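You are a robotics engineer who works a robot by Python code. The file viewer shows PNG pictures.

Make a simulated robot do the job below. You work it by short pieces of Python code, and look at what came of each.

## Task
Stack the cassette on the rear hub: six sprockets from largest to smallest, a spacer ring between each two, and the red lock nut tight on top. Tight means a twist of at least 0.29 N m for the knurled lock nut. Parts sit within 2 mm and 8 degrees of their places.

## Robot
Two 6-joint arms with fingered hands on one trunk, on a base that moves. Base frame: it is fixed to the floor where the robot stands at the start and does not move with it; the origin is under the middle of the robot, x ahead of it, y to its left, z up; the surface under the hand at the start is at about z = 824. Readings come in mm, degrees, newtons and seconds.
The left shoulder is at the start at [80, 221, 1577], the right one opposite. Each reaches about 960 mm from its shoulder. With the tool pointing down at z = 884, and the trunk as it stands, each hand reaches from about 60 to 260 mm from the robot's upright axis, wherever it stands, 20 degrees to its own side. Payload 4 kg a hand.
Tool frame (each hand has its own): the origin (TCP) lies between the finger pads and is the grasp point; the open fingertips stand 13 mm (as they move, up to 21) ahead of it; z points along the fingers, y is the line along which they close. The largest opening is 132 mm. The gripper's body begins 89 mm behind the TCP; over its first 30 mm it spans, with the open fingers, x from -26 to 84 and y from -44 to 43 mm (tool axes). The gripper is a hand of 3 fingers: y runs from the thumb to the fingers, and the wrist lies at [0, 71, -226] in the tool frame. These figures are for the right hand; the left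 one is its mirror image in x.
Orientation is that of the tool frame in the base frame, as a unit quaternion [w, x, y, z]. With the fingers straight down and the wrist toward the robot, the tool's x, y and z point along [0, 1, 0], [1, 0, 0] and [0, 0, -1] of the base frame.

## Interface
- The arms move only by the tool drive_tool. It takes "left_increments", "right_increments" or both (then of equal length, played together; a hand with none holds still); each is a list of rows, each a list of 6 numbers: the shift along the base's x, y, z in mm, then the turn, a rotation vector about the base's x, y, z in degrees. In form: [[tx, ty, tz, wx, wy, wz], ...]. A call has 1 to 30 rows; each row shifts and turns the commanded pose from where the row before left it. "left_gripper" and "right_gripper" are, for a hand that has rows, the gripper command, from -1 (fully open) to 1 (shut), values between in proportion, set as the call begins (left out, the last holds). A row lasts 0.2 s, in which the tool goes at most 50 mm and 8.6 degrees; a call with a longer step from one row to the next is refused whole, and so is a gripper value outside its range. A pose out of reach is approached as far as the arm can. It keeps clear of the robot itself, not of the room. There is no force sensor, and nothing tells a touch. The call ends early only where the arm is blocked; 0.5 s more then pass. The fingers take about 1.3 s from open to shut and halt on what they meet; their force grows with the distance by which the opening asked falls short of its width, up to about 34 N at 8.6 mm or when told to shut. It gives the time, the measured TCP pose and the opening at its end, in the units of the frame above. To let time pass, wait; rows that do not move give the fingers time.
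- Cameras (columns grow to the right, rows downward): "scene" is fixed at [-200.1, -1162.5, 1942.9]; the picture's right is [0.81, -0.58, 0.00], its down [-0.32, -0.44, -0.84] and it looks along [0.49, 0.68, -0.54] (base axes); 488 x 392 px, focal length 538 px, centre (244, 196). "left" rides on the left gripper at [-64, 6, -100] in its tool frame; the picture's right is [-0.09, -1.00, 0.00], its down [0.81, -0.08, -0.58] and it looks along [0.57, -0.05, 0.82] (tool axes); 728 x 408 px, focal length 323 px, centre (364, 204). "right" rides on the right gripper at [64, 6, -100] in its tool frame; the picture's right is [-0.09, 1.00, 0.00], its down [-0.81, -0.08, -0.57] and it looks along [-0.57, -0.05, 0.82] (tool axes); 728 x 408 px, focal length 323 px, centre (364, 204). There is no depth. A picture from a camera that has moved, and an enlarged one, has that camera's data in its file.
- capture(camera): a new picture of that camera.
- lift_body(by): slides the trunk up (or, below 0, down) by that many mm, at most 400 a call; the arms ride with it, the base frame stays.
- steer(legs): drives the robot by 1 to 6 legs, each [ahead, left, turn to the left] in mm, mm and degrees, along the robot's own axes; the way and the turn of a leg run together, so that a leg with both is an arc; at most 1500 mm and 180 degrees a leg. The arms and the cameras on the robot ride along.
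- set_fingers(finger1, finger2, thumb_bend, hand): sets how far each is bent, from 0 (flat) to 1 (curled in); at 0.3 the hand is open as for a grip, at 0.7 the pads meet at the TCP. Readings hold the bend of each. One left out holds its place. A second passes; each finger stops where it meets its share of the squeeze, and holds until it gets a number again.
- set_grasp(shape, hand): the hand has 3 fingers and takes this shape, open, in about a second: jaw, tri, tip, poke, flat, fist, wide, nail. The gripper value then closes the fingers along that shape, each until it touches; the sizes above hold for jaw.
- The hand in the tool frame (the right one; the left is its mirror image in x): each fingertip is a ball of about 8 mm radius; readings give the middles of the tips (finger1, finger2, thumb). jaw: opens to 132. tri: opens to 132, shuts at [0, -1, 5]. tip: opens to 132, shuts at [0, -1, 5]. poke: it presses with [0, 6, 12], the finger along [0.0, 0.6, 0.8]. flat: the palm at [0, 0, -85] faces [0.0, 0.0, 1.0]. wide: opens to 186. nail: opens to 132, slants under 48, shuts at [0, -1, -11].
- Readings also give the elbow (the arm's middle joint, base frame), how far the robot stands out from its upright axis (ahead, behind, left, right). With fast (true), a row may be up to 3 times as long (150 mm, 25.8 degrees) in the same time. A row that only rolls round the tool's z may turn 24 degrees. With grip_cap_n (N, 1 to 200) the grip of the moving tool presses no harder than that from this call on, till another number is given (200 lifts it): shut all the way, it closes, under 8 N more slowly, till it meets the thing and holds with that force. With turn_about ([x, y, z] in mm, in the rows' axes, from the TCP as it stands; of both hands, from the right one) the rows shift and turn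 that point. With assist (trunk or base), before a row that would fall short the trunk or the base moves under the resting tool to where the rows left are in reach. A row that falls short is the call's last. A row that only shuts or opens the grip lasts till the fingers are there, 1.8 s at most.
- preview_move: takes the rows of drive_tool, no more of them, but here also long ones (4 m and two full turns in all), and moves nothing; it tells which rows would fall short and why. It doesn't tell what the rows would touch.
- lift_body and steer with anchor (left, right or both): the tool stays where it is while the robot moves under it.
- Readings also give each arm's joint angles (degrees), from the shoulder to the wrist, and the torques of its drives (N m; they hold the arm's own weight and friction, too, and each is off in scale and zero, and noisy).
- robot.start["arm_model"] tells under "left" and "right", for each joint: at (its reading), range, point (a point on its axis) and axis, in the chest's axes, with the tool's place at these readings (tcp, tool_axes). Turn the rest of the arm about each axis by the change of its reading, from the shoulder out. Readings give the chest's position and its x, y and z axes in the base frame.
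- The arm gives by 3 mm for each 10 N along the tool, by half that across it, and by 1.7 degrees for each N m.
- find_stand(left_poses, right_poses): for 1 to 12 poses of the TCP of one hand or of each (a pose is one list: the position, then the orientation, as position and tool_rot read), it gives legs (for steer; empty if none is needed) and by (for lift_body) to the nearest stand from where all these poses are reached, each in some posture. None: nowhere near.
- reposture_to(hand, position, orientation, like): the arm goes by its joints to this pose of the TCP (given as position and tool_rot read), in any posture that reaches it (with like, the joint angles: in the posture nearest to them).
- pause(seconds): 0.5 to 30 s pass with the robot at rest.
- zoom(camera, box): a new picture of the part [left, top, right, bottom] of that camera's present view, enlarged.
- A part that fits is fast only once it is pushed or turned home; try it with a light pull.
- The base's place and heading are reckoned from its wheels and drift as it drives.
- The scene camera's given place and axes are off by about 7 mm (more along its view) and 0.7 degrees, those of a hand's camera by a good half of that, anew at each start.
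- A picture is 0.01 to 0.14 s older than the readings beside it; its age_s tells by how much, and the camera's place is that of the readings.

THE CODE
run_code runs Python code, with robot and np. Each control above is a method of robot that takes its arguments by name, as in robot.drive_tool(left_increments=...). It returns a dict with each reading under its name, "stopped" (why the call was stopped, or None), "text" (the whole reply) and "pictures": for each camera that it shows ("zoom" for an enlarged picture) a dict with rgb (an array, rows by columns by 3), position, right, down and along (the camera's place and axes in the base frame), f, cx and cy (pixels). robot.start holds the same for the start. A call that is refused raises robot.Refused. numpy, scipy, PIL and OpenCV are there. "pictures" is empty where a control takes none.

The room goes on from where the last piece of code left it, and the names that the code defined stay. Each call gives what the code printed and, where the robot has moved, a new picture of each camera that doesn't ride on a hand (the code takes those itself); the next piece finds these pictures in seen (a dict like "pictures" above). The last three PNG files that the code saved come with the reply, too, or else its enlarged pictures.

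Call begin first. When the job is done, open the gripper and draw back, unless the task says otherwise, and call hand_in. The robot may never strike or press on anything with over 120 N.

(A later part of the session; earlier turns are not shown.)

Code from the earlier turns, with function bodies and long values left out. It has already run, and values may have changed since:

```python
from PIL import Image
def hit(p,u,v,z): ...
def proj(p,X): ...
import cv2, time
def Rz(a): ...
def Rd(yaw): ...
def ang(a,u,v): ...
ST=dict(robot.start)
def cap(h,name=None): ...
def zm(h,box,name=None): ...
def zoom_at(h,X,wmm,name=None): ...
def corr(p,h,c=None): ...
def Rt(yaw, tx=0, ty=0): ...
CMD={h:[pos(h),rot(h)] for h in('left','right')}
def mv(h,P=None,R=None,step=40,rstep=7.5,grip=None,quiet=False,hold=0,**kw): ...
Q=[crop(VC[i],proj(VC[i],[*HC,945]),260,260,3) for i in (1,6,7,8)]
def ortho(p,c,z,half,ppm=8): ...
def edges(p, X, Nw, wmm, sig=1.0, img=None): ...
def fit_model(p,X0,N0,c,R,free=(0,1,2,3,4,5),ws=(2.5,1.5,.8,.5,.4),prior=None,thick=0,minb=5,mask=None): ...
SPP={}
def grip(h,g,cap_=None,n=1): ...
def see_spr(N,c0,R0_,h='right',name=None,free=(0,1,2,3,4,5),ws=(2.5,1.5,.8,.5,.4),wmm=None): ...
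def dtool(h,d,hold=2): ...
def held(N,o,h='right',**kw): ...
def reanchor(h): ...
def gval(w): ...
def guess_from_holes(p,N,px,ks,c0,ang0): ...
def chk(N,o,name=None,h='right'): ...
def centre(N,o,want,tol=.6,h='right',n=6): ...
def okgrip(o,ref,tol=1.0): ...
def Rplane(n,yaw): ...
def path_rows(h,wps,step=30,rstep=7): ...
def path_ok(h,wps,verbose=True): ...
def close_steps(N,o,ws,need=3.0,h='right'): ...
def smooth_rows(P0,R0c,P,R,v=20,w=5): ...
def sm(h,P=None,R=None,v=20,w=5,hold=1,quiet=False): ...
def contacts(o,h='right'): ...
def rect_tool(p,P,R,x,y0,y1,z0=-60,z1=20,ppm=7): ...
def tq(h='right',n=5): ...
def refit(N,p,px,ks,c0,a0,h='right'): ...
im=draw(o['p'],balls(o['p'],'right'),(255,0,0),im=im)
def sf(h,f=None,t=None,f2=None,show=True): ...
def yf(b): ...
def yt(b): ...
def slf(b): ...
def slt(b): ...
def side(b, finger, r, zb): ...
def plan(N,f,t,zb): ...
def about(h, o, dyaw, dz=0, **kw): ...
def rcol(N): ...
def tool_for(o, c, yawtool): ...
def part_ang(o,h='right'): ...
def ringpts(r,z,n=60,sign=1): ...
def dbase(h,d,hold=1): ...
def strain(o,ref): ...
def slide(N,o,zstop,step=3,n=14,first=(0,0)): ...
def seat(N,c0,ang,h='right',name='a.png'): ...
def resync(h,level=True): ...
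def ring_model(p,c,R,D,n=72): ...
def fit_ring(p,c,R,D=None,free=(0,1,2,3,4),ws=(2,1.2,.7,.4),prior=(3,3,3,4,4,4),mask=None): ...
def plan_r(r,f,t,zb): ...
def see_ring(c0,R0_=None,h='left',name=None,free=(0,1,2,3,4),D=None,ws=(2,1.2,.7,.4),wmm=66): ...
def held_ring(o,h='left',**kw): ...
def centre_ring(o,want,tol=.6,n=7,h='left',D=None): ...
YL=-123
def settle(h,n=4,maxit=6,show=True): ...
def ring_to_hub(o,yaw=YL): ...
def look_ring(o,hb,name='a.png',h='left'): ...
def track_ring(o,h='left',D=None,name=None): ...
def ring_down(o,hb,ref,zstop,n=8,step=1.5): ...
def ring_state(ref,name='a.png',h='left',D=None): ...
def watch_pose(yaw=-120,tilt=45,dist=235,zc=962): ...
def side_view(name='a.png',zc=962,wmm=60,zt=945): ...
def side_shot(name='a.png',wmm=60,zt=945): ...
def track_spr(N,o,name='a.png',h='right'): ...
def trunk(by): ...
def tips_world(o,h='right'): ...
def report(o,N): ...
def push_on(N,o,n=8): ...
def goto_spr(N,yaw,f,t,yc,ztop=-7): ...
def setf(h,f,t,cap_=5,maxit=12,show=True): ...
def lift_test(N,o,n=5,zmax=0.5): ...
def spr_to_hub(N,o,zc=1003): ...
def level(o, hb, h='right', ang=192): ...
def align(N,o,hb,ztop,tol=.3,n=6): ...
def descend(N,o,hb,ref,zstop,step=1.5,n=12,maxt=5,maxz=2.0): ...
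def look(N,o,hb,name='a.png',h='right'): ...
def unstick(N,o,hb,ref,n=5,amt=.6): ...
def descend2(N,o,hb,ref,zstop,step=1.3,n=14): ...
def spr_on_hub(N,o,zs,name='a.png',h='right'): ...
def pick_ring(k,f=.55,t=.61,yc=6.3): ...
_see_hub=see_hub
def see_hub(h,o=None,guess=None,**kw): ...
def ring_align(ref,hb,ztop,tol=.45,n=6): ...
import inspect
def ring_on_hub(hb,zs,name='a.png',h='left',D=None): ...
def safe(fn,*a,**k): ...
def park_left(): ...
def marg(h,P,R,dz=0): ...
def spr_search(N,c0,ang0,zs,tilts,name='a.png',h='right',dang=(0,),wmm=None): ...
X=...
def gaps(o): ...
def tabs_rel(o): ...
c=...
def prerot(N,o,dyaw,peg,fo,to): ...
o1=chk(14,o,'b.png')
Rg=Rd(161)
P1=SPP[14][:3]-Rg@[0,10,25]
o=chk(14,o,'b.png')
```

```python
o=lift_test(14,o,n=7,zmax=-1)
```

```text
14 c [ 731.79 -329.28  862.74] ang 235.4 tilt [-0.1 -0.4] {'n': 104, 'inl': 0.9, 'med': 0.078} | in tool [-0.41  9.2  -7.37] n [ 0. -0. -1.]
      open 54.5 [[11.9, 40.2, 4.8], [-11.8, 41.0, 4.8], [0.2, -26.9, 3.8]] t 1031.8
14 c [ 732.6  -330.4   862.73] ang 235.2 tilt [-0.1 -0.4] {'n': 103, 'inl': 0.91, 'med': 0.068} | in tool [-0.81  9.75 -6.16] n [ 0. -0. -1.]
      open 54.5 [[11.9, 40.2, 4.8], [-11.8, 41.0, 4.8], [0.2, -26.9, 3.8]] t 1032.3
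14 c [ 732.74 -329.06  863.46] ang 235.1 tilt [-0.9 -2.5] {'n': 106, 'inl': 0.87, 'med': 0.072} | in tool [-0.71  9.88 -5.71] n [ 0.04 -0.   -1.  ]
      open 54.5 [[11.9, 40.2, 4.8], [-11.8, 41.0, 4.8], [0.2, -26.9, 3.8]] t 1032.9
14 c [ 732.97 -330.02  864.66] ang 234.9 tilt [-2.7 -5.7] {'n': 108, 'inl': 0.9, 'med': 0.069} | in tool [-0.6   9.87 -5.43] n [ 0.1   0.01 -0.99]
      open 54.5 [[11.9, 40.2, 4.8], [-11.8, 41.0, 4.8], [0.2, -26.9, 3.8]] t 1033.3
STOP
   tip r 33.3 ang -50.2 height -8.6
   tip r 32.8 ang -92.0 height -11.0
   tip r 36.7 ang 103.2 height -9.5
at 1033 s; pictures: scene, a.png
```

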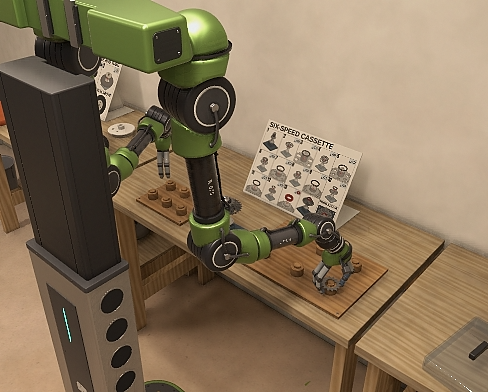

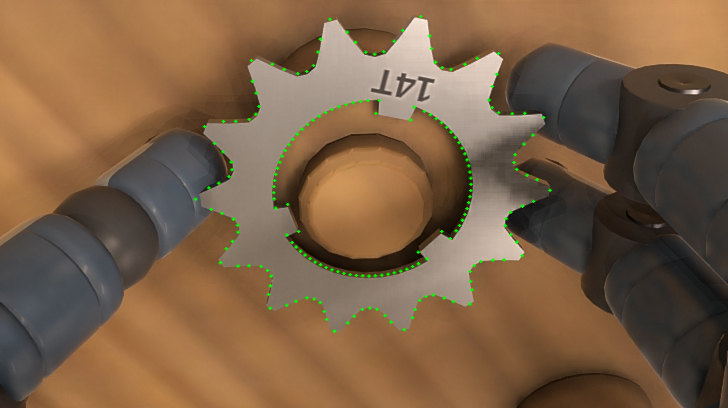

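```python
for i in range(3):
    dtool('right',[0,0,-1.3],hold=1); o=chk(14,o,'a.png')
    if abs(o['Rt'][0,2])>.19 or o['inf']['inl']<.6: break
```

```text
14 c [ 732.56 -330.74  865.57] ang 234.8 tilt [-4.  -8.9] {'n': 110, 'inl': 0.87, 'med': 0.084} | in tool [-0.57  9.9  -5.08] n [ 0.16  0.01 -0.99]
      open 54.5 [[11.9, 40.2, 4.8], [-11.8, 41.0, 4.8], [0.2, -26.9, 3.8]] t 1033.9
14 c [ 733.51 -330.01  866.89] ang 234.7 tilt [-4.3 -9. ] {'n': 110, 'inl': 0.89, 'med': 0.086} | in tool [-0.55  9.92 -5.06] n [ 0.17  0.02 -0.99]
      open 54.8 [[11.9, 40.2, 4.8], [-11.8, 41.0, 4.8], [0.2, -26.9, 3.8]] t 1034.4
14 c [ 733.42 -330.4   866.87] ang 234.7 tilt [-4.2 -9. ] {'n': 110, 'inl': 0.89, 'med': 0.078} | in tool [-0.55  9.92 -5.06] n [ 0.17  0.02 -0.99]
      open 54.8 [[11.9, 40.2, 4.8], [-11.8, 41.0, 4.8], [0.2, -26.9, 3.8]] t 1034.9
at 1035 s; pictures: scene, a.png
```

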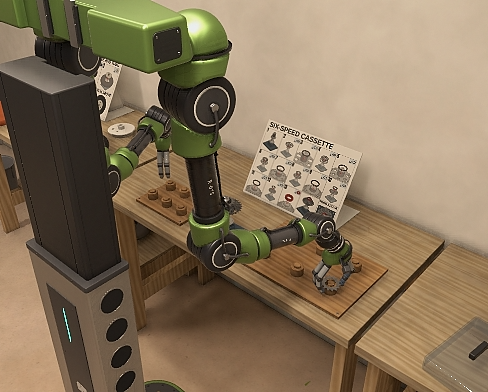

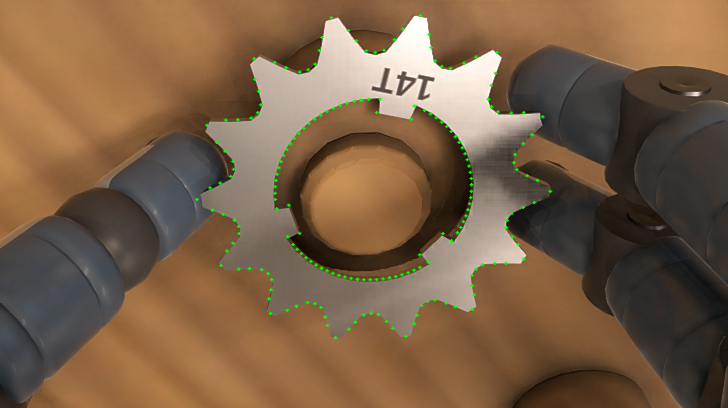

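```python
def relift(N,o,xw,zrest,tries=4,tol=.055):
    for k in range(tries):
        # set down
        for j in range(8):
            if o['ct'][2]<zrest-1.2 and np.abs(o['Rt'][:2,2]).max()<.02: break
            dtool('right',[0,0,2 if o['c'][2]>864.5 else 1.3],hold=1); o=held(N,o)
        for j in range(6):
            ex=o['ct'][0]-xw; ez=o['ct'][2]-(zrest-1.6)
            if abs(ex)<.3 and o['ct'][2]<zrest-.5: break
            dtool('right',[ex*.8,0,ez*.5],hold=1); o=held(N,o)
        dtool('right',[0,0,-3.5],hold=0); dtool('right',[0,0,-3.5],hold=2); o=chk(N,o,'a.png')
        print('== try',k,o['ct'],o['Rt'][:,2])
        if abs(o['Rt'][0,2])<tol or o['inf']['inl']<.6: break
    return o
o=relift(14,o,.35,-5.8,tries=3)
```

```text
14 c [ 733.81 -330.22  865.21] ang 234.8 tilt [-3.8 -8.7] {'n': 111, 'inl': 0.86, 'med': 0.076} | in tool [-0.53  9.91 -5.09] n [ 0.16  0.01 -0.99]
14 c [ 733.6  -330.71  863.82] ang 234.8 tilt [-3.4 -7.4] {'n': 110, 'inl': 0.89, 'med': 0.082} | in tool [-0.48  9.92 -5.28] n [ 0.14  0.01 -0.99]
14 c [ 732.08 -329.63  863.76] ang 234.9 tilt [-1.  -2.9] {'n': 106, 'inl': 0.92, 'med': 0.09} | in tool [-0.5   9.93 -5.68] n [ 0.05 -0.   -1.  ]
14 c [ 731.89 -329.5   863.31] ang 235.0 tilt [-0.4 -1.6] {'n': 105, 'inl': 0.9, 'med': 0.076} | in tool [-0.65  9.87 -5.72] n [ 0.02 -0.   -1.  ]
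14 c [ 733.21 -330.02  862.62] ang 234.8 tilt [-0.  -0.3] {'n': 103, 'inl': 0.88, 'med': 0.074} | in tool [-0.82  9.72 -6.86] n [ 0. -0. -1.]
14 c [ 732.42 -329.15  862.64] ang 234.9 tilt [ 0.  -0.3] {'n': 103, 'inl': 0.88, 'med': 0.081} | in tool [-1.27  9.72 -7.54] n [ 0. -0. -1.]
14 c [ 733.05 -329.54  861.97] ang 234.9 tilt [-0.1 -0.5] {'n': 104, 'inl': 0.88, 'med': 0.075} | in tool [ 0.07 10.07 -7.42] n [ 0. -0. -1.]
14 c [ 734.38 -329.73  865.74] ang 235.6 tilt [-1.3 -2.8] {'n': 106, 'inl': 0.87, 'med': 0.075} | in tool [ 0.66  9.99 -5.19] n [ 0.05  0.01 -1.  ]
      open 54.7 [[11.9, 40.2, 4.8], [-11.8, 41.0, 4.8], [0.2, -26.9, 3.8]] t 1040.0
== try 0 [ 0.66  9.99 -5.19] [ 0.05  0.01 -1.  ]
at 1040 s; pictures: scene, a.png
```

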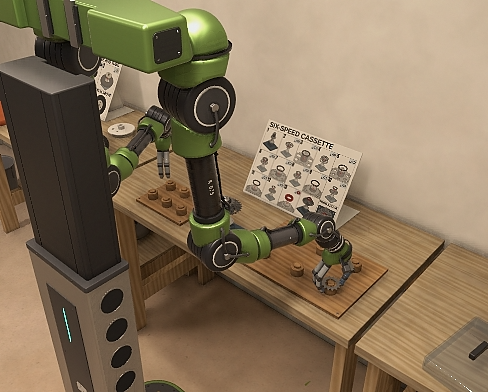

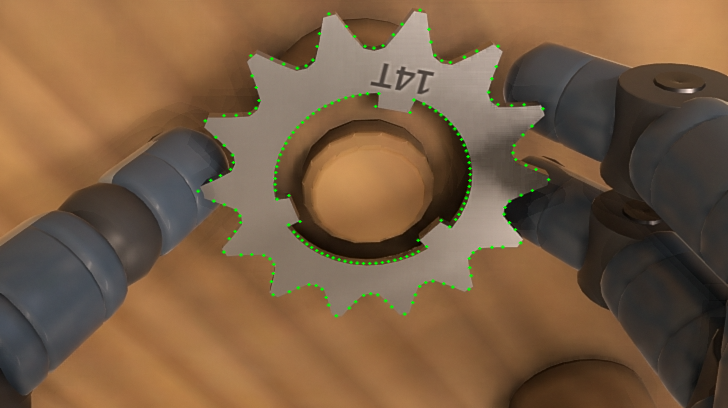

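```python
dtool('right',[0,0,-3],hold=2); o=chk(14,o)
o,hb=spr_to_hub(14,o,zc=1000)
o,hb=look(14,o,hb)
o,hb=align(14,o,hb,973,tol=.8,n=2)
o,hb=align(14,o,hb,969.2,tol=.25,n=7)
ref=o; print(ST['right_fingertips'])
```

```text
14 c [ 733.18 -331.1   870.51] ang 235.6 tilt [-1.4 -2.8] {'n': 106, 'inl': 0.88, 'med': 0.077} | in tool [ 0.66  9.98 -5.19] n [ 0.05  0.   -1.  ]
      open 54.7 [[11.9, 40.2, 4.8], [-11.8, 41.0, 4.8], [0.2, -26.9, 3.8]] t 1040.7
place yaw 117.31921373859308
worst margin 6.1 [ -43.   35.    0.   54.  -35. -109.  -69.]
14 c [ 733.59 -327.27  893.56] ang 235.5 tilt [-1.2 -3. ] {'n': 106, 'inl': 0.91, 'med': 0.075} | in tool [ 0.63  9.99 -5.12] n [ 0.05  0.   -1.  ]
14 c [ 719.65 -238.99  997.55] ang 222.7 tilt [-0.6 -0.4] {'n': 106, 'inl': 0.9, 'med': 0.079} | in tool [ 0.8  10.   -5.21] n [ 0.05  0.   -1.  ]
right t 1051.8 cmd [665.66 112.56 994.74] yaw 117.3 err [-0.46  2.24 -0.34] [ 0.04 -0.23  0.  ] open 54.7 q [ -44.   34.    0.   56.  -36. -109.  -69.]
right t 1053.2 cmd [665.66 112.56 974.74] yaw 117.3 err [-0.56  0.54 -1.34] [-0.24 -0.06 -0.13] open 54.7 q [ -44.   35.    0.   51.  -35. -106.  -67.]
14 c [660.98 123.44 978.21] ang 192.0 tilt [-0.7 -0.4] {'n': 107, 'inl': 0.91, 'med': 0.072} | in tool [ 0.67 10.   -5.02] n [ 0.06  0.   -1.  ]
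hub fixed-z [662.47 123.25   0.  ] free-z [662.27 123.12   0.35] {'n': 85, 'inl': 0.98, 'med': 0.043} | part->hub [ 1.29 -0.32] (fixed-z [ 1.49 -0.19]) part top z 977.9 ang 192.0 tilt [-0.7 -0.4]
14 c [660.98 123.44 978.2 ] ang 192.0 tilt [-0.7 -0.4] {'n': 107, 'inl': 0.91, 'med': 0.074} | in tool [ 0.67 10.   -5.01] n [ 0.06  0.   -1.  ]
hub fixed-z [662.48 123.24   0.  ] free-z [662.27 123.11   0.36] {'n': 85, 'inl': 0.98, 'med': 0.045} | part->hub [ 1.3  -0.34] (fixed-z [ 1.5  -0.21]) part top z 977.8 ang 192.0 tilt [-0.7 -0.4]
14 c [661.46 122.48 974.27] ang 191.9 tilt [-0.6 -0.5] {'n': 106, 'inl': 0.9, 'med': 0.07} | in tool [ 0.66 10.   -5.04] n [ 0.06  0.   -1.  ]
hub fixed-z [662.34 123.02   0.  ] free-z [661.55 122.52   1.54] {'n': 92, 'inl': 0.87, 'med': 0.045} | part->hub [0.09 0.04] (fixed-z [0.88 0.54]) part top z 972.7 ang 191.9 tilt [-0.6 -0.5]
14 c [661.82 121.87 970.66] ang 192.0 tilt [-0.5 -0.5] {'n': 106, 'inl': 0.87, 'med': 0.072} | in tool [ 0.61  9.97 -5.01] n [ 0.06 -0.   -1.  ]
hub fixed-z [661.99 122.41   0.  ] free-z [661.49 122.07   0.97] {'n': 100, 'inl': 0.9, 'med': 0.049} | part->hub [-0.33  0.2 ] (fixed-z [0.16 0.54]) part top z 969.7 ang 192.0 tilt [-0.5 -0.5]
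14 c [660.75 121.22 970.26] ang 192.0 tilt [-0.6 -0.5] {'n': 106, 'inl': 0.89, 'med': 0.07} | in tool [ 0.7  10.01 -5.09] n [ 0.06 -0.   -1.  ]
hub fixed-z [661.67 121.25   0.  ] free-z [661.36 121.03   0.68] {'n': 103, 'inl': 0.81, 'med': 0.06} | part->hub [ 0.61 -0.19] (fixed-z [0.92 0.03]) part top z 969.6 ang 192.0 tilt [-0.6 -0.5]
hub fixed-z [661.66 121.25   0.  ] free-z [661.35 121.04   0.68] {'n': 103, 'inl': 0.84, 'med': 0.046} | part->hub [ 0.6  -0.18] (fixed-z [0.91 0.03]) part top z 969.6 ang 192.0 tilt [-0.6 -0.5]
14 c [660.79 121.19 970.32] ang 192.0 tilt [-0.5 -0.5] {'n': 106, 'inl': 0.91, 'med': 0.079} | in tool [ 0.75 10.02 -5.16] n [ 0.06 -0.   -1.  ]
hub fixed-z [661.73 121.33   0.  ] free-z [661.36 121.07   0.79] {'n': 102, 'inl': 0.8, 'med': 0.057} | part->hub [ 0.56 -0.12] (fixed-z [0.93 0.14]) part top z 969.5 ang 192.0 tilt [-0.5 -0.5]
hub fixed-z [661.73 121.33   0.  ] free-z [661.35 121.06   0.85] {'n': 101, 'inl': 0.75, 'med': 0.056} | part->hub [ 0.55 -0.13] (fixed-z [0.94 0.14]) part top z 969.5 ang 192.0 tilt [-0.5 -0.5]
hub fixed-z [661.72 121.33   0.  ] free-z [661.36 121.07   0.79] {'n': 102, 'inl': 0.79, 'med': 0.056} | part->hub [ 0.56 -0.11] (fixed-z [0.93 0.14]) part top z 969.5 ang 192.0 tilt [-0.5 -0.5]
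hub fixed-z [661.73 121.32   0.  ] free-z [661.32 121.04   0.9 ] {'n': 100, 'inl': 0.79, 'med': 0.064} | part->hub [ 0.53 -0.14] (fixed-z [0.94 0.14]) part top z 969.4 ang 192.0 tilt [-0.5 -0.5]
hub fixed-z [661.73 121.33   0.  ] free-z [661.33 121.04   0.89] {'n': 102, 'inl': 0.78, 'med': 0.064} | part->hub [ 0.53 -0.15] (fixed-z [0.94 0.14]) part top z 969.4 ang 192.0 tilt [-0.5 -0.5]
hub fixed-z [661.74 121.33   0.  ] free-z [661.35 121.07   0.82] {'n': 102, 'inl': 0.8, 'med': 0.055} | part->hub [ 0.55 -0.12] (fixed-z [0.94 0.14]) part top z 969.5 ang 192.0 tilt [-0.5 -0.5]
14 c [659.53 121.72 970.17] ang 192.0 tilt [-0.7 -0.4] {'n': 106, 'inl': 0.88, 'med': 0.079} | in tool [ 0.62  9.98 -5.01] n [ 0.06  0.   -1.  ]
hub fixed-z [661.18 122.56   0.  ] free-z [660.34 122.01   1.63] {'n': 108, 'inl': 0.89, 'med': 0.04} | part->hub [0.81 0.29] (fixed-z [1.65 0.84]) part top z 968.5 ang 192.0 tilt [-0.7 -0.4]
14 c [659.42 121.51 970.29] ang 192.0 tilt [-0.6 -0.4] {'n': 106, 'inl': 0.89, 'med': 0.077} | in tool [ 0.63  9.99 -5.03] n [ 0.06  0.   -1.  ]
hub fixed-z [661.12 122.46   0.  ] free-z [660.36 121.94   1.51] {'n': 108, 'inl': 0.89, 'med': 0.048} | part->hub [0.94 0.43] (fixed-z [1.7  0.95]) part top z 968.8 ang 192.0 tilt [-0.6 -0.4]
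14 c [661.54 122.75 969.57] ang 191.9 tilt [-0.7 -0.4] {'n': 106, 'inl': 0.9, 'med': 0.068} | in tool [ 0.71 10.01 -5.09] n [ 0.06  0.   -1.  ]
hub fixed-z [661.99 122.     0.  ] free-z [661.72 121.82   0.55] {'n': 101, 'inl': 0.81, 'med': 0.052} | part->hub [ 0.18 -0.93] (fixed-z [ 0.45 -0.75]) part top z 969.0 ang 191.9 tilt [-0.7 -0.4]
hub fixed-z [662.   122.02   0.  ] free-z [661.67 121.8    0.65] {'n': 99, 'inl': 0.8, 'med': 0.055} | part->hub [ 0.13 -0.95] (fixed-z [ 0.46 -0.73]) part top z 968.9 ang 191.9 tilt [-0.7 -0.4]
hub fixed-z [662.   122.01   0.  ] free-z [661.72 121.82   0.58] {'n': 100, 'inl': 0.79, 'med': 0.057} | part->hub [ 0.18 -0.93] (fixed-z [ 0.46 -0.74]) part top z 969.0 ang 191.9 tilt [-0.7 -0.4]
hub fixed-z [657.82 119.83   0.  ] free-z [656.38 118.88   3.5 ] {'n': 51, 'inl': 0.71, 'med': 0.098} | part->hub [-5.16 -3.87] (fixed-z [-3.72 -2.92]) part top z 966.1 ang 191.9 tilt [-0.7 -0.4]
hub fixed-z [662.01 122.02   0.  ] free-z [661.75 121.85   0.49] {'n': 101, 'inl': 0.8, 'med': 0.052} | part->hub [ 0.21 -0.9 ] (fixed-z [ 0.47 -0.73]) part top z 969.1 ang 191.9 tilt [-0.7 -0.4]
hub fixed-z [662.   122.01   0.  ] free-z [661.74 121.84   0.52] {'n': 100, 'inl': 0.81, 'med': 0.053} | part->hub [ 0.2  -0.91] (fixed-z [ 0.46 -0.74]) part top z 969.1 ang 191.9 tilt [-0.7 -0.4]
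14 c [660.19 122.15 969.86] ang 191.9 tilt [-0.7 -0.6] {'n': 107, 'inl': 0.87, 'med': 0.084} | in tool [ 0.57  9.98 -4.93] n [ 0.06 -0.   -1.  ]
hub fixed-z [660.67 123.25   0.  ] free-z [660.18 122.92   0.98] {'n': 94, 'inl': 0.86, 'med': 0.043} | part->hub [-0.01  0.76] (fixed-z [0.48 1.1 ]) part top z 968.9 ang 191.9 tilt [-0.7 -0.6]
[[11.9, 40.2, 4.8], [-11.8, 41.0, 4.8], [0.2, -26.9, 3.8]]
at 1059 s; pictures: scene, a.png
```

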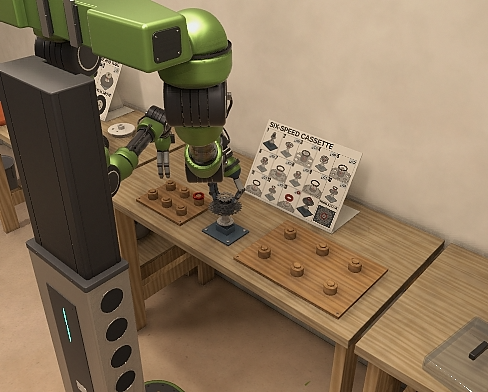

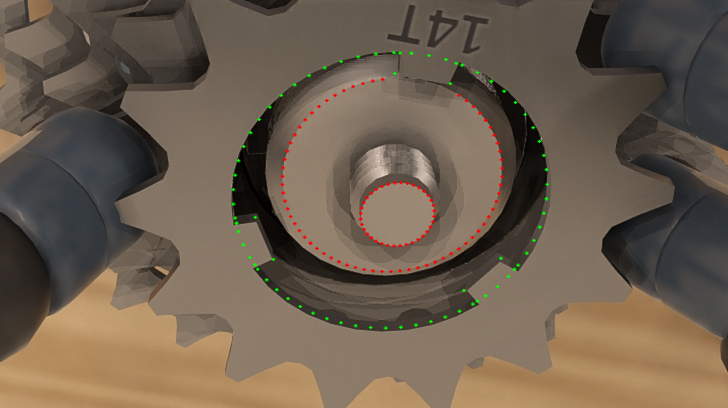

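```python
import io, contextlib
def quiet(fn,*a,**k):
    with contextlib.redirect_stdout(io.StringIO()): return fn(*a,**k)
for k in range(12):
    e=hb['e']-.5*CMD['right'][1][:2,0]-[.15,.35]; print(k,e.round(2),round(hb['dz'],1),hb['inf']['inl'],o['ct'].round(2),ST['right_fingertips'])
    if np.linalg.norm(e)<.28 and hb['dz']<969.4: break
    dz=968.8-hb['dz']
    dbase('right',[e[0]*.6,e[1]*.6,dz*.5 if abs(dz)>.5 else 0],hold=2); o,hb=quiet(look,14,o,hb)
```

```text
0 [-0.16  0.41] 968.9 0.86 [ 0.57  9.98 -4.93] [[11.9, 40.2, 4.8], [-11.8, 41.0, 4.8], [0.2, -26.9, 3.8]]
1 [-0.15  0.33] 968.8 0.86 [ 0.53  9.97 -4.94] [[11.9, 40.2, 4.8], [-11.8, 41.0, 4.8], [0.2, -26.9, 3.8]]
2 [-0.08  0.33] 968.9 0.85 [ 0.6   9.96 -4.98] [[11.9, 40.2, 4.8], [-11.8, 41.0, 4.8], [0.2, -26.9, 3.8]]
3 [-0.36 -0.07] 969.0 0.85 [ 0.65  9.9  -5.  ] [[11.9, 40.2, 4.8], [-11.8, 41.0, 4.8], [0.2, -26.9, 3.8]]
4 [ 0.81 -0.54] 969.1 0.87 [ 0.6  10.07 -5.01] [[11.9, 40.2, 4.8], [-12.4, 42.4, 3.9], [0.2, -26.9, 3.8]]
5 [-0.14  0.64] 968.8 0.83 [ 0.44  9.96 -4.83] [[11.9, 40.2, 4.8], [-12.7, 40.6, 4.9], [0.2, -26.9, 3.8]]
6 [-0.22  0.33] 969.2 0.89 [ 0.6   9.96 -4.92] [[11.9, 40.2, 4.8], [-12.7, 40.6, 4.9], [0.2, -26.9, 3.8]]
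7 [ 0.83 -0.08] 968.2 0.84 [ 0.7   9.97 -5.09] [[11.9, 40.2, 4.8], [-12.7, 40.6, 4.9], [0.2, -26.9, 3.8]]
8 [-0.21  0.11] 969.3 0.88 [ 0.57  9.94 -4.94] [[11.9, 40.2, 4.8], [-12.7, 40.6, 4.9], [0.2, -26.9, 3.8]]
at 1065 s; pictures: scene, a.png
```

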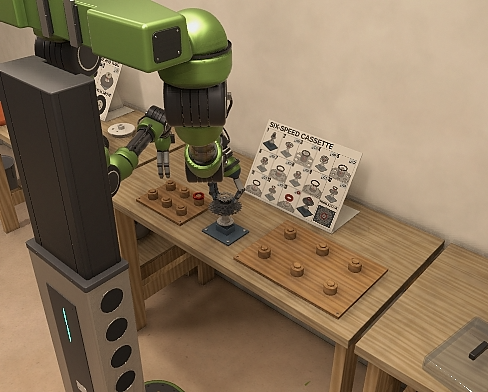

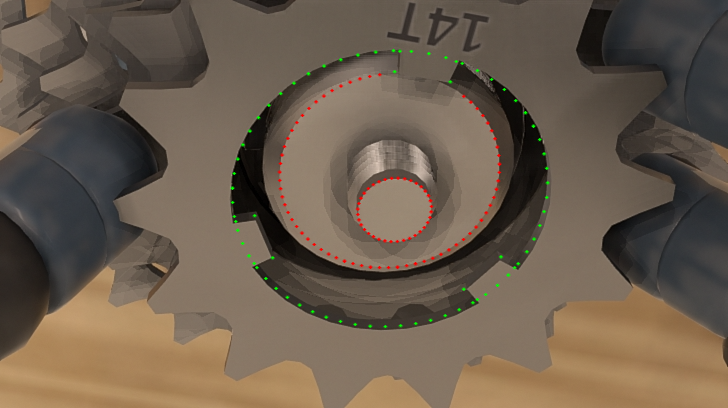

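```python
setf('right',.44,.535,cap_=200)
o=spr_search(14,np.array([660.8,122,957.]),192,[955.5,960],[(0,0),(0,10),(0,-10),(10,0),(-10,0),(0,20),(0,-20),(20,0),(-20,0)],name='a.png')
hb=see_hub('right',o)
```

```text
fingers [0.44, 0.44, 0.53] [[12.0, 49.8, 6.1], [-11.7, 51.8, 4.9], [-0.2, -37.4, 4.2]] 73.0 t 1067.7
14 c [659.55 122.46 955.  ] ang 190.9 tilt [-0.  -0.1] {'n': 107, 'inl': 0.81, 'med': 0.04} high side 82 by 0.1
14 c [659.55 122.45 955.  ] ang 190.9 tilt [-0.  -0.1] {'n': 107, 'inl': 0.81, 'med': 0.041} high side 83 by 0.1
14 c [659.55 122.46 955.  ] ang 190.9 tilt [-0.  -0.1] {'n': 107, 'inl': 0.81, 'med': 0.04} high side 82 by 0.1
hub fixed-z [659.75 122.6    0.  ] free-z [659.46 122.4    0.58] {'n': 107, 'inl': 0.99, 'med': 0.037} | part->hub [-0.09 -0.05] (fixed-z [0.19 0.14]) part top z 954.4 ang 190.9 tilt [-0.  -0.1]
at 1068 s; pictures: scene, a.png
```

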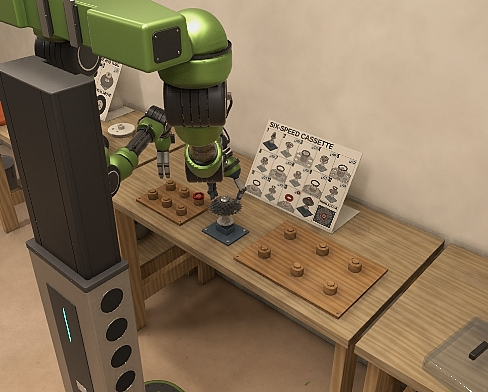

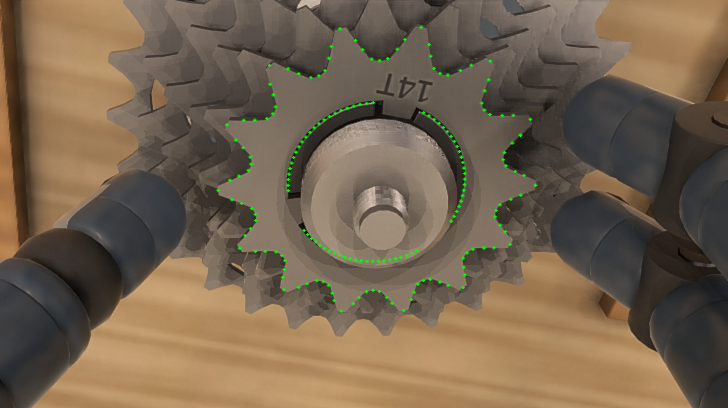

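```python
reanchor('right'); safe(mv,'right',CMD['right'][0]+[0,0,45],quiet=True)
safe(mv,'right',[770,-190,1030],Rd(150)); reanchor('right')
trunk(-30); reanchor('left'); reanchor('right')
side_view('a.png')
p=cap('left'); Image.fromarray(p['rgb'][::-1,::-1]).save('b.png')
zm('scene',[250,112,370,238],'c.png');
```

```text
right t 1071.8 cmd [ 770. -190. 1030.] yaw 150.0 err [ 3.4 -0.1 -1.7] [ 0.17 -0.3   0.16] open 73.1 q [  -8.    8.    0.  101.  -30.  -81. -133.]
chest [186.9, -102.5, 1518.2] err [0.24 0.35 0.17] [-0.02  0.22  0.7 ]
worst margin 17.7 [  18.    0.    0.  110.  -17.  -75. -154.]
left t 1077.5 cmd [563.24 184.9  936.64] yaw -120.0 err [ 1.16  0.7  -0.14] [-0.21  0.31  0.41] open 62.9 q [  11.  -29.    0.  113.    6.  -27. -129.]
at 1077 s; pictures: scene, a.png, b.png, c.png
```

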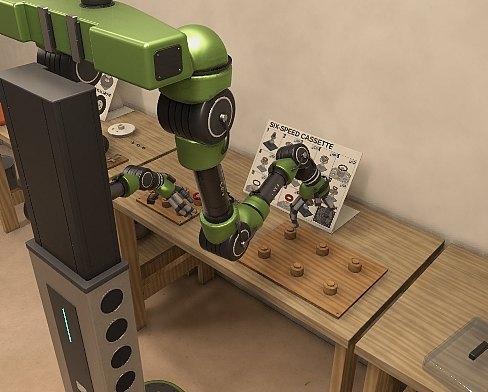

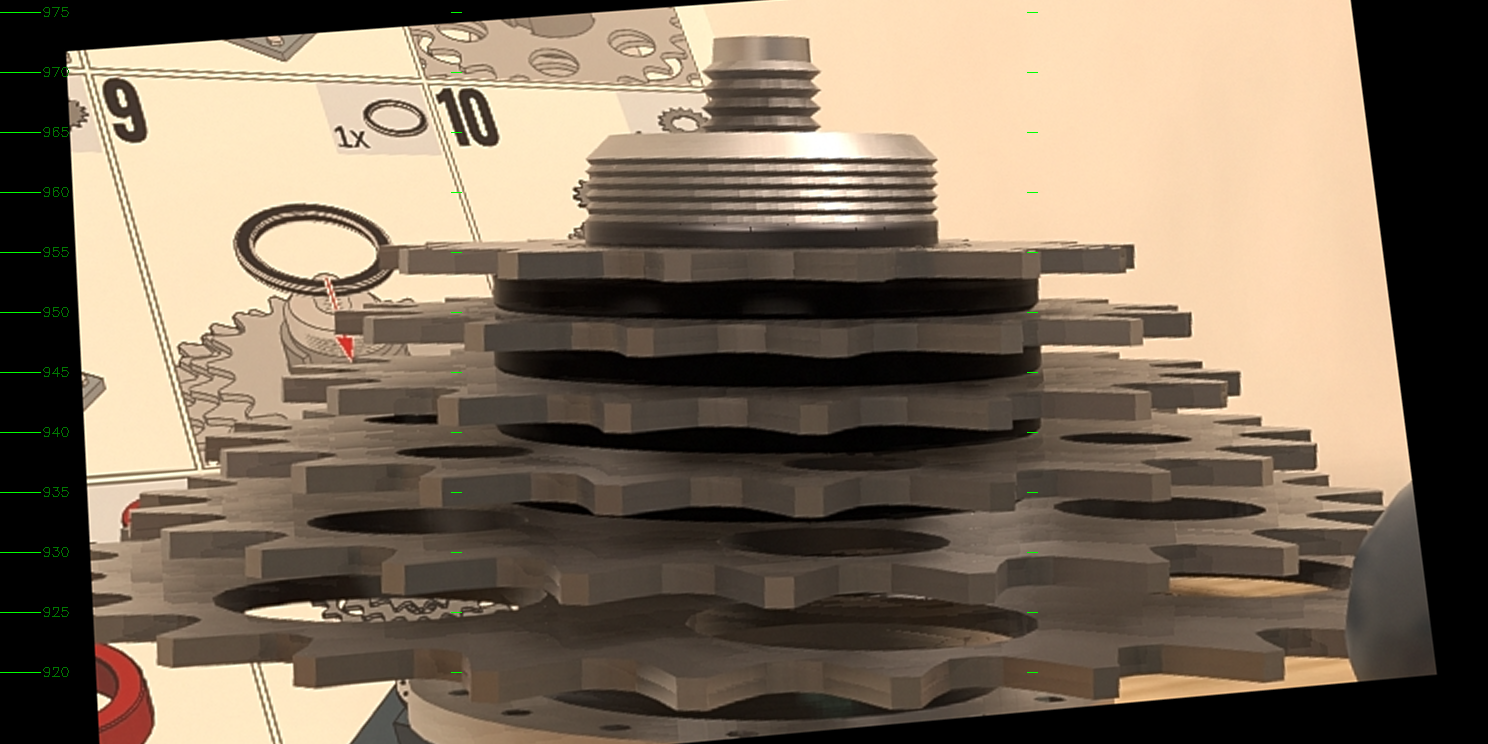

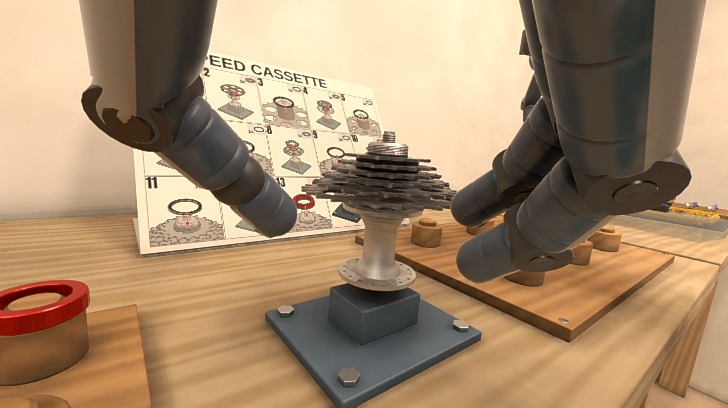

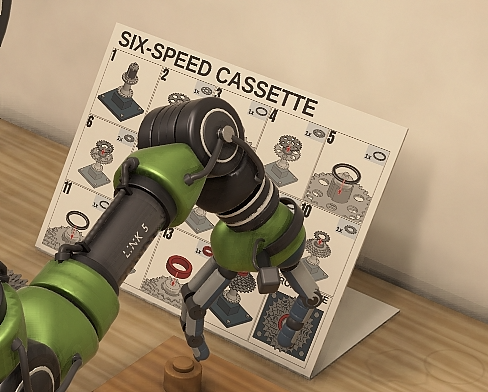

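```python
W=[(np.array([560,200,1000.]),Rt(-120,0,35)),(np.array([600,250,985.]),Rt(-105,0,35))]
print(path_ok('left',W))
for P_,R_ in W: safe(mv,'left',P_,R_,hold=1,quiet=True)
p=cap('left'); Image.fromarray(p['rgb'][::-1,::-1]).save('a.png')
q=zoom_at('left',[681,315,865],70); Image.fromarray(q['rgb'][::-1,::-1]).save('b.png')
```

```text
worst margin 37.5 [  11.  -28.    0.  114.    5.  -30. -130.]
37.53057084521862
at 1080 s; pictures: scene, a.png, b.png
```

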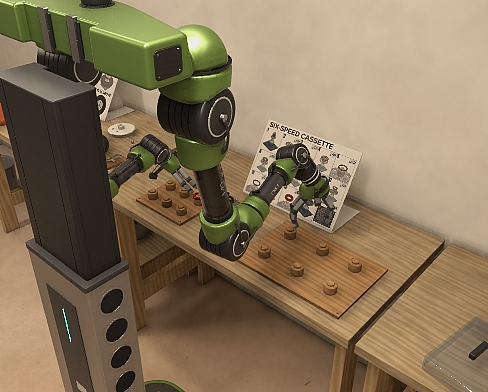

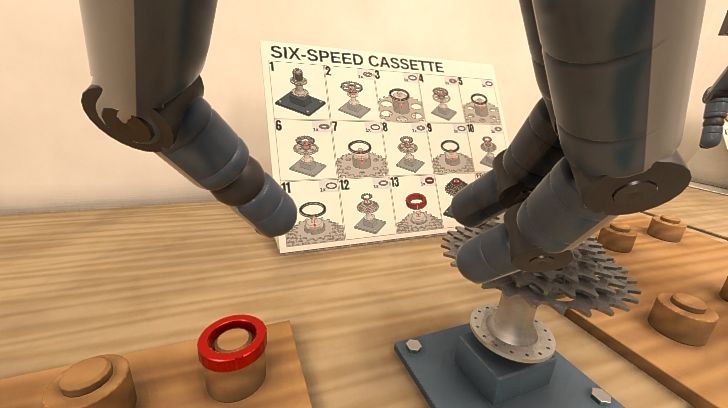

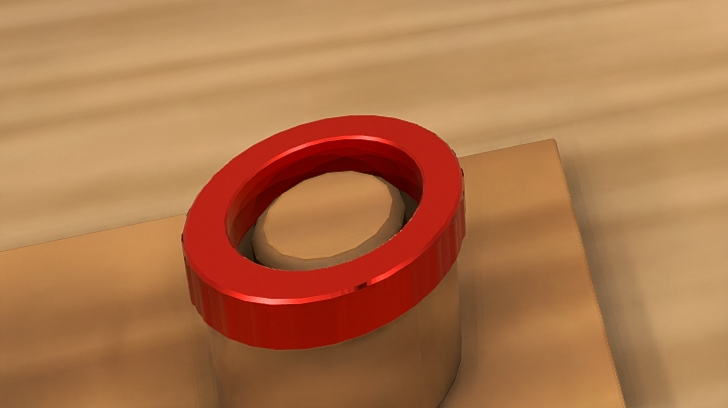

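```python
safe(mv,'left',[600,262,990],Rt(-119,0,35),hold=1,quiet=True)
p=cap('left'); Image.fromarray(p['rgb'][::-1,::-1]).save('a.png')
q=zm('left',[728-455,408-245,728-295,408-155]); Image.fromarray(q['rgb'][::-1,::-1]).save('b.png')
```

```text
at 1081 s; pictures: scene, a.png, b.png
```

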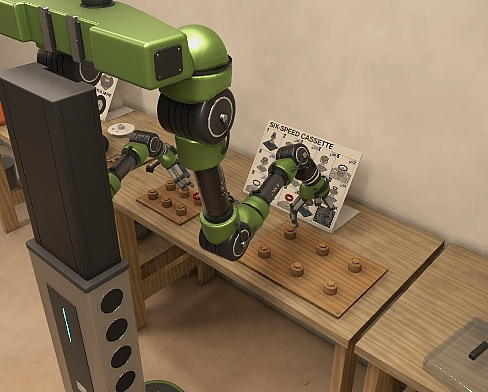

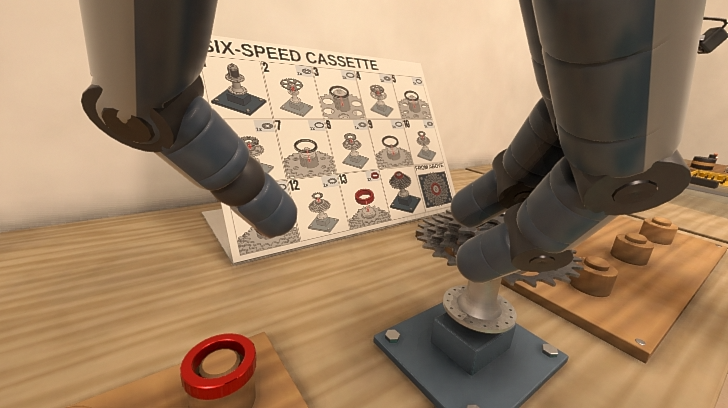

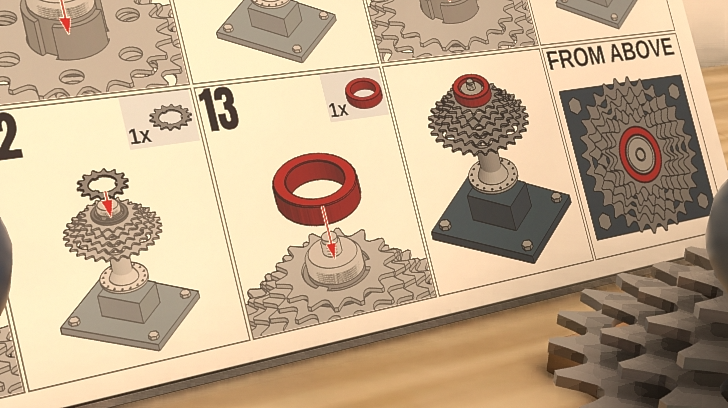

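```python
NV=[corr(zoom_at('left',[681,315,865],70),'left')]
setf('left',.47,.53,cap_=200)
Rg=Rd(YL); NP=np.array([681,315,871.]); P1=NP-Rg@[0,6,40]
W=[(np.r_[P1[:2]-[20,0],975],Rg),(P1,Rg)]
print(path_ok('left',W+[(P1-[0,0,45],Rg)]))
for P_,R_ in W: safe(mv,'left',P_,R_,hold=2,quiet=True)
NV.append(corr(zoom_at('left',NP,66,'a.png'),'left'))
def redmask(p):
    im=p['rgb'].astype(float); r,g,b=im[...,0],im[...,1],im[...,2]
    return ((r>g*2.3+5)&(r>35)).astype('u1')
def red_outline(p):
    m=cv2.morphologyEx(redmask(p),cv2.MORPH_OPEN,np.ones((2,2),'u1')); cs,_=cv2.findContours(m,cv2.RETR_EXTERNAL,cv2.CHAIN_APPROX_NONE)
    return max(cs,key=cv2.contourArea)[:,0,:].astype(float)+.5
from scipy.optimize import least_squares
def support_res(p,C,c,R,ro,t,ch=.6):
    a=np.radians(np.arange(0,360,3)); ci=np.c_[np.cos(a),np.sin(a),0*a]
    X=np.vstack([ci*(ro-ch),ci*ro+[0,0,-ch],ci*ro+[0,0,-t+ch],ci*(ro-ch)+[0,0,-t]])@R.T+c
    Q=proj(p,X); b=np.radians(np.arange(0,360,10)); D=np.c_[np.cos(b),np.sin(b)]
    ppm=p['f']/np.linalg.norm(p['position']-c)
    return ((Q@D.T).max(0)-(C@D.T).max(0)-.5)/ppm
CS=[red_outline(p) for p in NV]
def res(x): return np.concatenate([support_res(p,C,x[:3]+(x[5:8] if i==0 else 0),np.eye(3),x[3],x[4]) for i,(p,C) in enumerate(zip(NV,CS))]+[x[5:8]*.1])
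s=least_squares(res,[681,315,871,22,10,0,0,0],loss='soft_l1',f_scale=.2); print(s.x.round(2),np.abs(s.fun).mean())
```

```text
fingers [0.47, 0.47, 0.54] [[-11.6, 44.9, 5.8], [12.0, 45.0, 6.0], [-0.5, -36.3, 5.2]] 67.8 t 1083.4
worst margin 31.7 [   6.    8.    0.   96.  -25.  -73. -140.]
31.724961638828034
[675.22 318.45 873.02  21.43  10.05  -1.32   1.78   0.56] 0.1054866082450109
at 1086 s; pictures: scene, a.png
```

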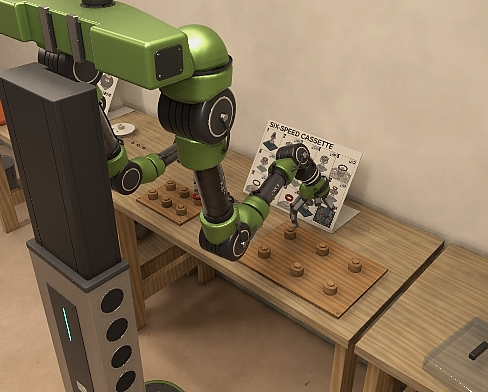

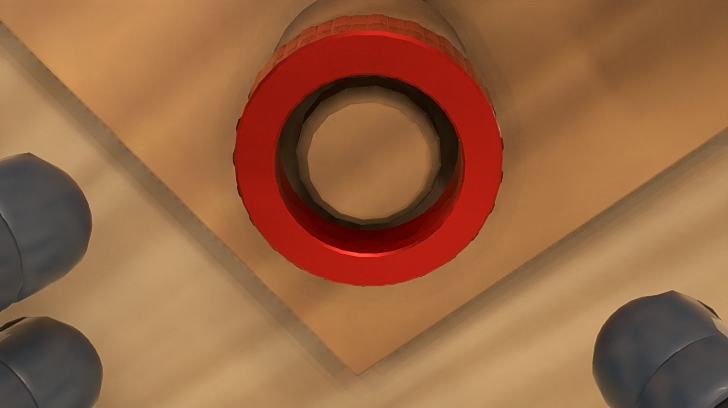

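```python
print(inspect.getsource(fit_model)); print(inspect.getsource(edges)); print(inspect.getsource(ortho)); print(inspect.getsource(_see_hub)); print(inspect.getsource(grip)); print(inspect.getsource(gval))
p=NV[1]; c=hit(p,proj(p,s.x[:3]),871.0) ; print(c)
# radial profiles on the top plane
from scipy.ndimage import map_coordinates
rs=np.arange(12,26,.1); ang=np.radians(np.arange(0,360,1))
X=c+np.stack([rs[:,None]*np.cos(ang),rs[:,None]*np.sin(ang),0*rs[:,None]*ang],-1)
Q=proj(p,X)-.5
im=cv2.remap(p['rgb'],Q[...,0].astype('f4'),Q[...,1].astype('f4'),cv2.INTER_CUBIC); im=cv2.resize(im,None,fx=3,fy=4)
for r in (14,15,16,21,22,23):
    y=int((r-12)*40); cv2.line(im,(0,y),(30,y),(0,255,0),1); cv2.putText(im,str(r),(32,y+4),0,.45,(0,255,0))
    for x in range(135,1080,135): cv2.line(im,(x-6,y),(x+6,y),(0,255,0),1)
Image.fromarray(im).save('a.png')
```

```text
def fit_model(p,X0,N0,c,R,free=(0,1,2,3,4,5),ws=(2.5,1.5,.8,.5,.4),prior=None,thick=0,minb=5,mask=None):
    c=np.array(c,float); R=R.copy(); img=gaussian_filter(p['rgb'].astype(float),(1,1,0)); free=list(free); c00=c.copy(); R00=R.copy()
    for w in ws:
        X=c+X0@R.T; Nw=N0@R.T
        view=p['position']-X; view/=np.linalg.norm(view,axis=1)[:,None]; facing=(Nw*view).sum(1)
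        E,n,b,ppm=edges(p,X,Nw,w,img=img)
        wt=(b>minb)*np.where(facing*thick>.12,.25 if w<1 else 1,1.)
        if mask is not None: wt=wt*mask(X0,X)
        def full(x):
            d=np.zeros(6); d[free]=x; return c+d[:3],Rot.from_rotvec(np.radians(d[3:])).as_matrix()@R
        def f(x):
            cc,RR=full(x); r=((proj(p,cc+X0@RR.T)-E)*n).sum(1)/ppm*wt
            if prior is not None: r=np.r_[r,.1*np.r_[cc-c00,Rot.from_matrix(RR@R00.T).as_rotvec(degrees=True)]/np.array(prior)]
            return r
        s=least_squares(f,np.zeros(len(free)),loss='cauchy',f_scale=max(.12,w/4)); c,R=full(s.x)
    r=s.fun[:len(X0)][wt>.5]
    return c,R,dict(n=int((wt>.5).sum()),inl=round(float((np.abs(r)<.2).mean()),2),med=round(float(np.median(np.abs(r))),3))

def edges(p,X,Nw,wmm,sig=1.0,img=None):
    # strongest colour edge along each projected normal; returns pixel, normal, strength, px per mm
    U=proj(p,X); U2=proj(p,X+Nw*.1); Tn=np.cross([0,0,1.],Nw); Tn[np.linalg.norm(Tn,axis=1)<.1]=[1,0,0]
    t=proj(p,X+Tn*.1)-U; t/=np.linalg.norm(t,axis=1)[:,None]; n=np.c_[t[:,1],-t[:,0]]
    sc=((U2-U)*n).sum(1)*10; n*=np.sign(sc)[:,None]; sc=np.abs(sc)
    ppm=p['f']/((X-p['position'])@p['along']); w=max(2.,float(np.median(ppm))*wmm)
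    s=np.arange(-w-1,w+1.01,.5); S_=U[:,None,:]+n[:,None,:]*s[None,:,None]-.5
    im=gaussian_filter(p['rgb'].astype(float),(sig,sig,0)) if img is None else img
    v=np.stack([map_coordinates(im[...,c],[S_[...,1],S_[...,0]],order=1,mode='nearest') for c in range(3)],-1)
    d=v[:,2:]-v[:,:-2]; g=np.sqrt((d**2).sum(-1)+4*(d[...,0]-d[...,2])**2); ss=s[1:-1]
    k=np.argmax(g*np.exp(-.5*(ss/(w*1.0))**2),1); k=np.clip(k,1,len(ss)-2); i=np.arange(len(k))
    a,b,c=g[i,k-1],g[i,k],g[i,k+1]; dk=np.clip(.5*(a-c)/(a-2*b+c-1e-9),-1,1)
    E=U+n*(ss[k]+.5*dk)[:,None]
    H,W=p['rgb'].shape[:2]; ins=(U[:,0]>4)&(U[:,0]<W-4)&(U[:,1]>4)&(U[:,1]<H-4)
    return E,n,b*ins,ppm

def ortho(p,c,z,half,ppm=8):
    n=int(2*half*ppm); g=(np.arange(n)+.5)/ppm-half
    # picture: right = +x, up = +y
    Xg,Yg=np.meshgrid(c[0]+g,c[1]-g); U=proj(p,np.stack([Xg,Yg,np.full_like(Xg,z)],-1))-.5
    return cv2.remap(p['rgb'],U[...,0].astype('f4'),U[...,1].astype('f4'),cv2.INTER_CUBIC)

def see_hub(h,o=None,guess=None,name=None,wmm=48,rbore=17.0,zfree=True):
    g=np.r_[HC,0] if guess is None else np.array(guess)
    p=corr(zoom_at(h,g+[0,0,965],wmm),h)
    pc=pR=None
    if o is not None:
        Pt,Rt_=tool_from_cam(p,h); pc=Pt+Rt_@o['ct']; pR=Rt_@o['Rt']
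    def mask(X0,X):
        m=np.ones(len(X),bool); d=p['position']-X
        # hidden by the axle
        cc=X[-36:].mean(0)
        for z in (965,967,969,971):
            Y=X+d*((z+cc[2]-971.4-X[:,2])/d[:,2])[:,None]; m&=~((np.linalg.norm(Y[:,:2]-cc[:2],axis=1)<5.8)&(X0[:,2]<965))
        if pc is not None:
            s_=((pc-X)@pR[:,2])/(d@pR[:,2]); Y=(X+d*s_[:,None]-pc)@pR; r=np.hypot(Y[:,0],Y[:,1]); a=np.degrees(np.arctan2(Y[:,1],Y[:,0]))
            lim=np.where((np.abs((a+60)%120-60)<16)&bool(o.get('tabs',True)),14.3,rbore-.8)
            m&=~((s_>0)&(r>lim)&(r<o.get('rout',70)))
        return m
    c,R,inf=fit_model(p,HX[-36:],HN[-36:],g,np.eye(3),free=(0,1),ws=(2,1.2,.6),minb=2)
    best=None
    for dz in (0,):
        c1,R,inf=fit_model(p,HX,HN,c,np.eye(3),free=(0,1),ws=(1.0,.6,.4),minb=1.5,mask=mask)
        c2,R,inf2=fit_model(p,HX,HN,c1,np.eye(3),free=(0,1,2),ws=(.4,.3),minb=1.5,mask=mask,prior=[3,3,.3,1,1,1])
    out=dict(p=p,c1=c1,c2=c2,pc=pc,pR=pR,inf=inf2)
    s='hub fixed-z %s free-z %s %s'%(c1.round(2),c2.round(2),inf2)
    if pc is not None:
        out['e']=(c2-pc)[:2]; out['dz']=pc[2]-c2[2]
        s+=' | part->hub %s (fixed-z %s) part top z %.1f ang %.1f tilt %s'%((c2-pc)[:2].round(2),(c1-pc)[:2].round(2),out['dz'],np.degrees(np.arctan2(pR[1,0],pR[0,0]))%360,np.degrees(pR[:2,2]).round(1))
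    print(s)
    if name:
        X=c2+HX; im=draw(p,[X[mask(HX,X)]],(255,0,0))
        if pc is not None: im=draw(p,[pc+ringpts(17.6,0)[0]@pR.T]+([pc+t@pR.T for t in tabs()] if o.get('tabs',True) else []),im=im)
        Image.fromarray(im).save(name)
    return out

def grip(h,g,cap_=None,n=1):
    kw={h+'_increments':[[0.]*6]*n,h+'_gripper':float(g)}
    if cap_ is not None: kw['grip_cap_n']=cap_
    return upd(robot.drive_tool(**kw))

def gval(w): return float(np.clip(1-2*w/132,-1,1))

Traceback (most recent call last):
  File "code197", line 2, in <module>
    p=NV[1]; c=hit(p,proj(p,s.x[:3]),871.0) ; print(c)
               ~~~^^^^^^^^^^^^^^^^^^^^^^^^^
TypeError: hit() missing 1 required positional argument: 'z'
at 1086 s; pictures: none, as the robot has not moved
```

```python
p=NV[1]; v=s.x[:3]-p['position']; c=p['position']+v*(871.0-p['position'][2])/v[2]; print(c)
rs=np.arange(12,26,.1); ang=np.radians(np.arange(0,360,1))
X=c+np.stack([rs[:,None]*np.cos(ang),rs[:,None]*np.sin(ang),0*rs[:,None]*ang],-1)
Q=proj(p,X)-.5
im=cv2.remap(p['rgb'],Q[...,0].astype('f4'),Q[...,1].astype('f4'),cv2.INTER_CUBIC); im=cv2.resize(im,None,fx=3,fy=4)
for r in (14,15,16,21,22,23):
    y=int((r-12)*40); cv2.line(im,(0,y),(30,y),(0,255,0),1); cv2.putText(im,str(r),(32,y+4),0,.45,(0,255,0))
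    for x in range(135,1080,135): cv2.line(im,(x-6,y),(x+6,y),(0,255,0),1)
Image.fromarray(im).save('a.png')
```

```text
[675.96 318.05 871.  ]
at 1086 s; pictures: a.png
```

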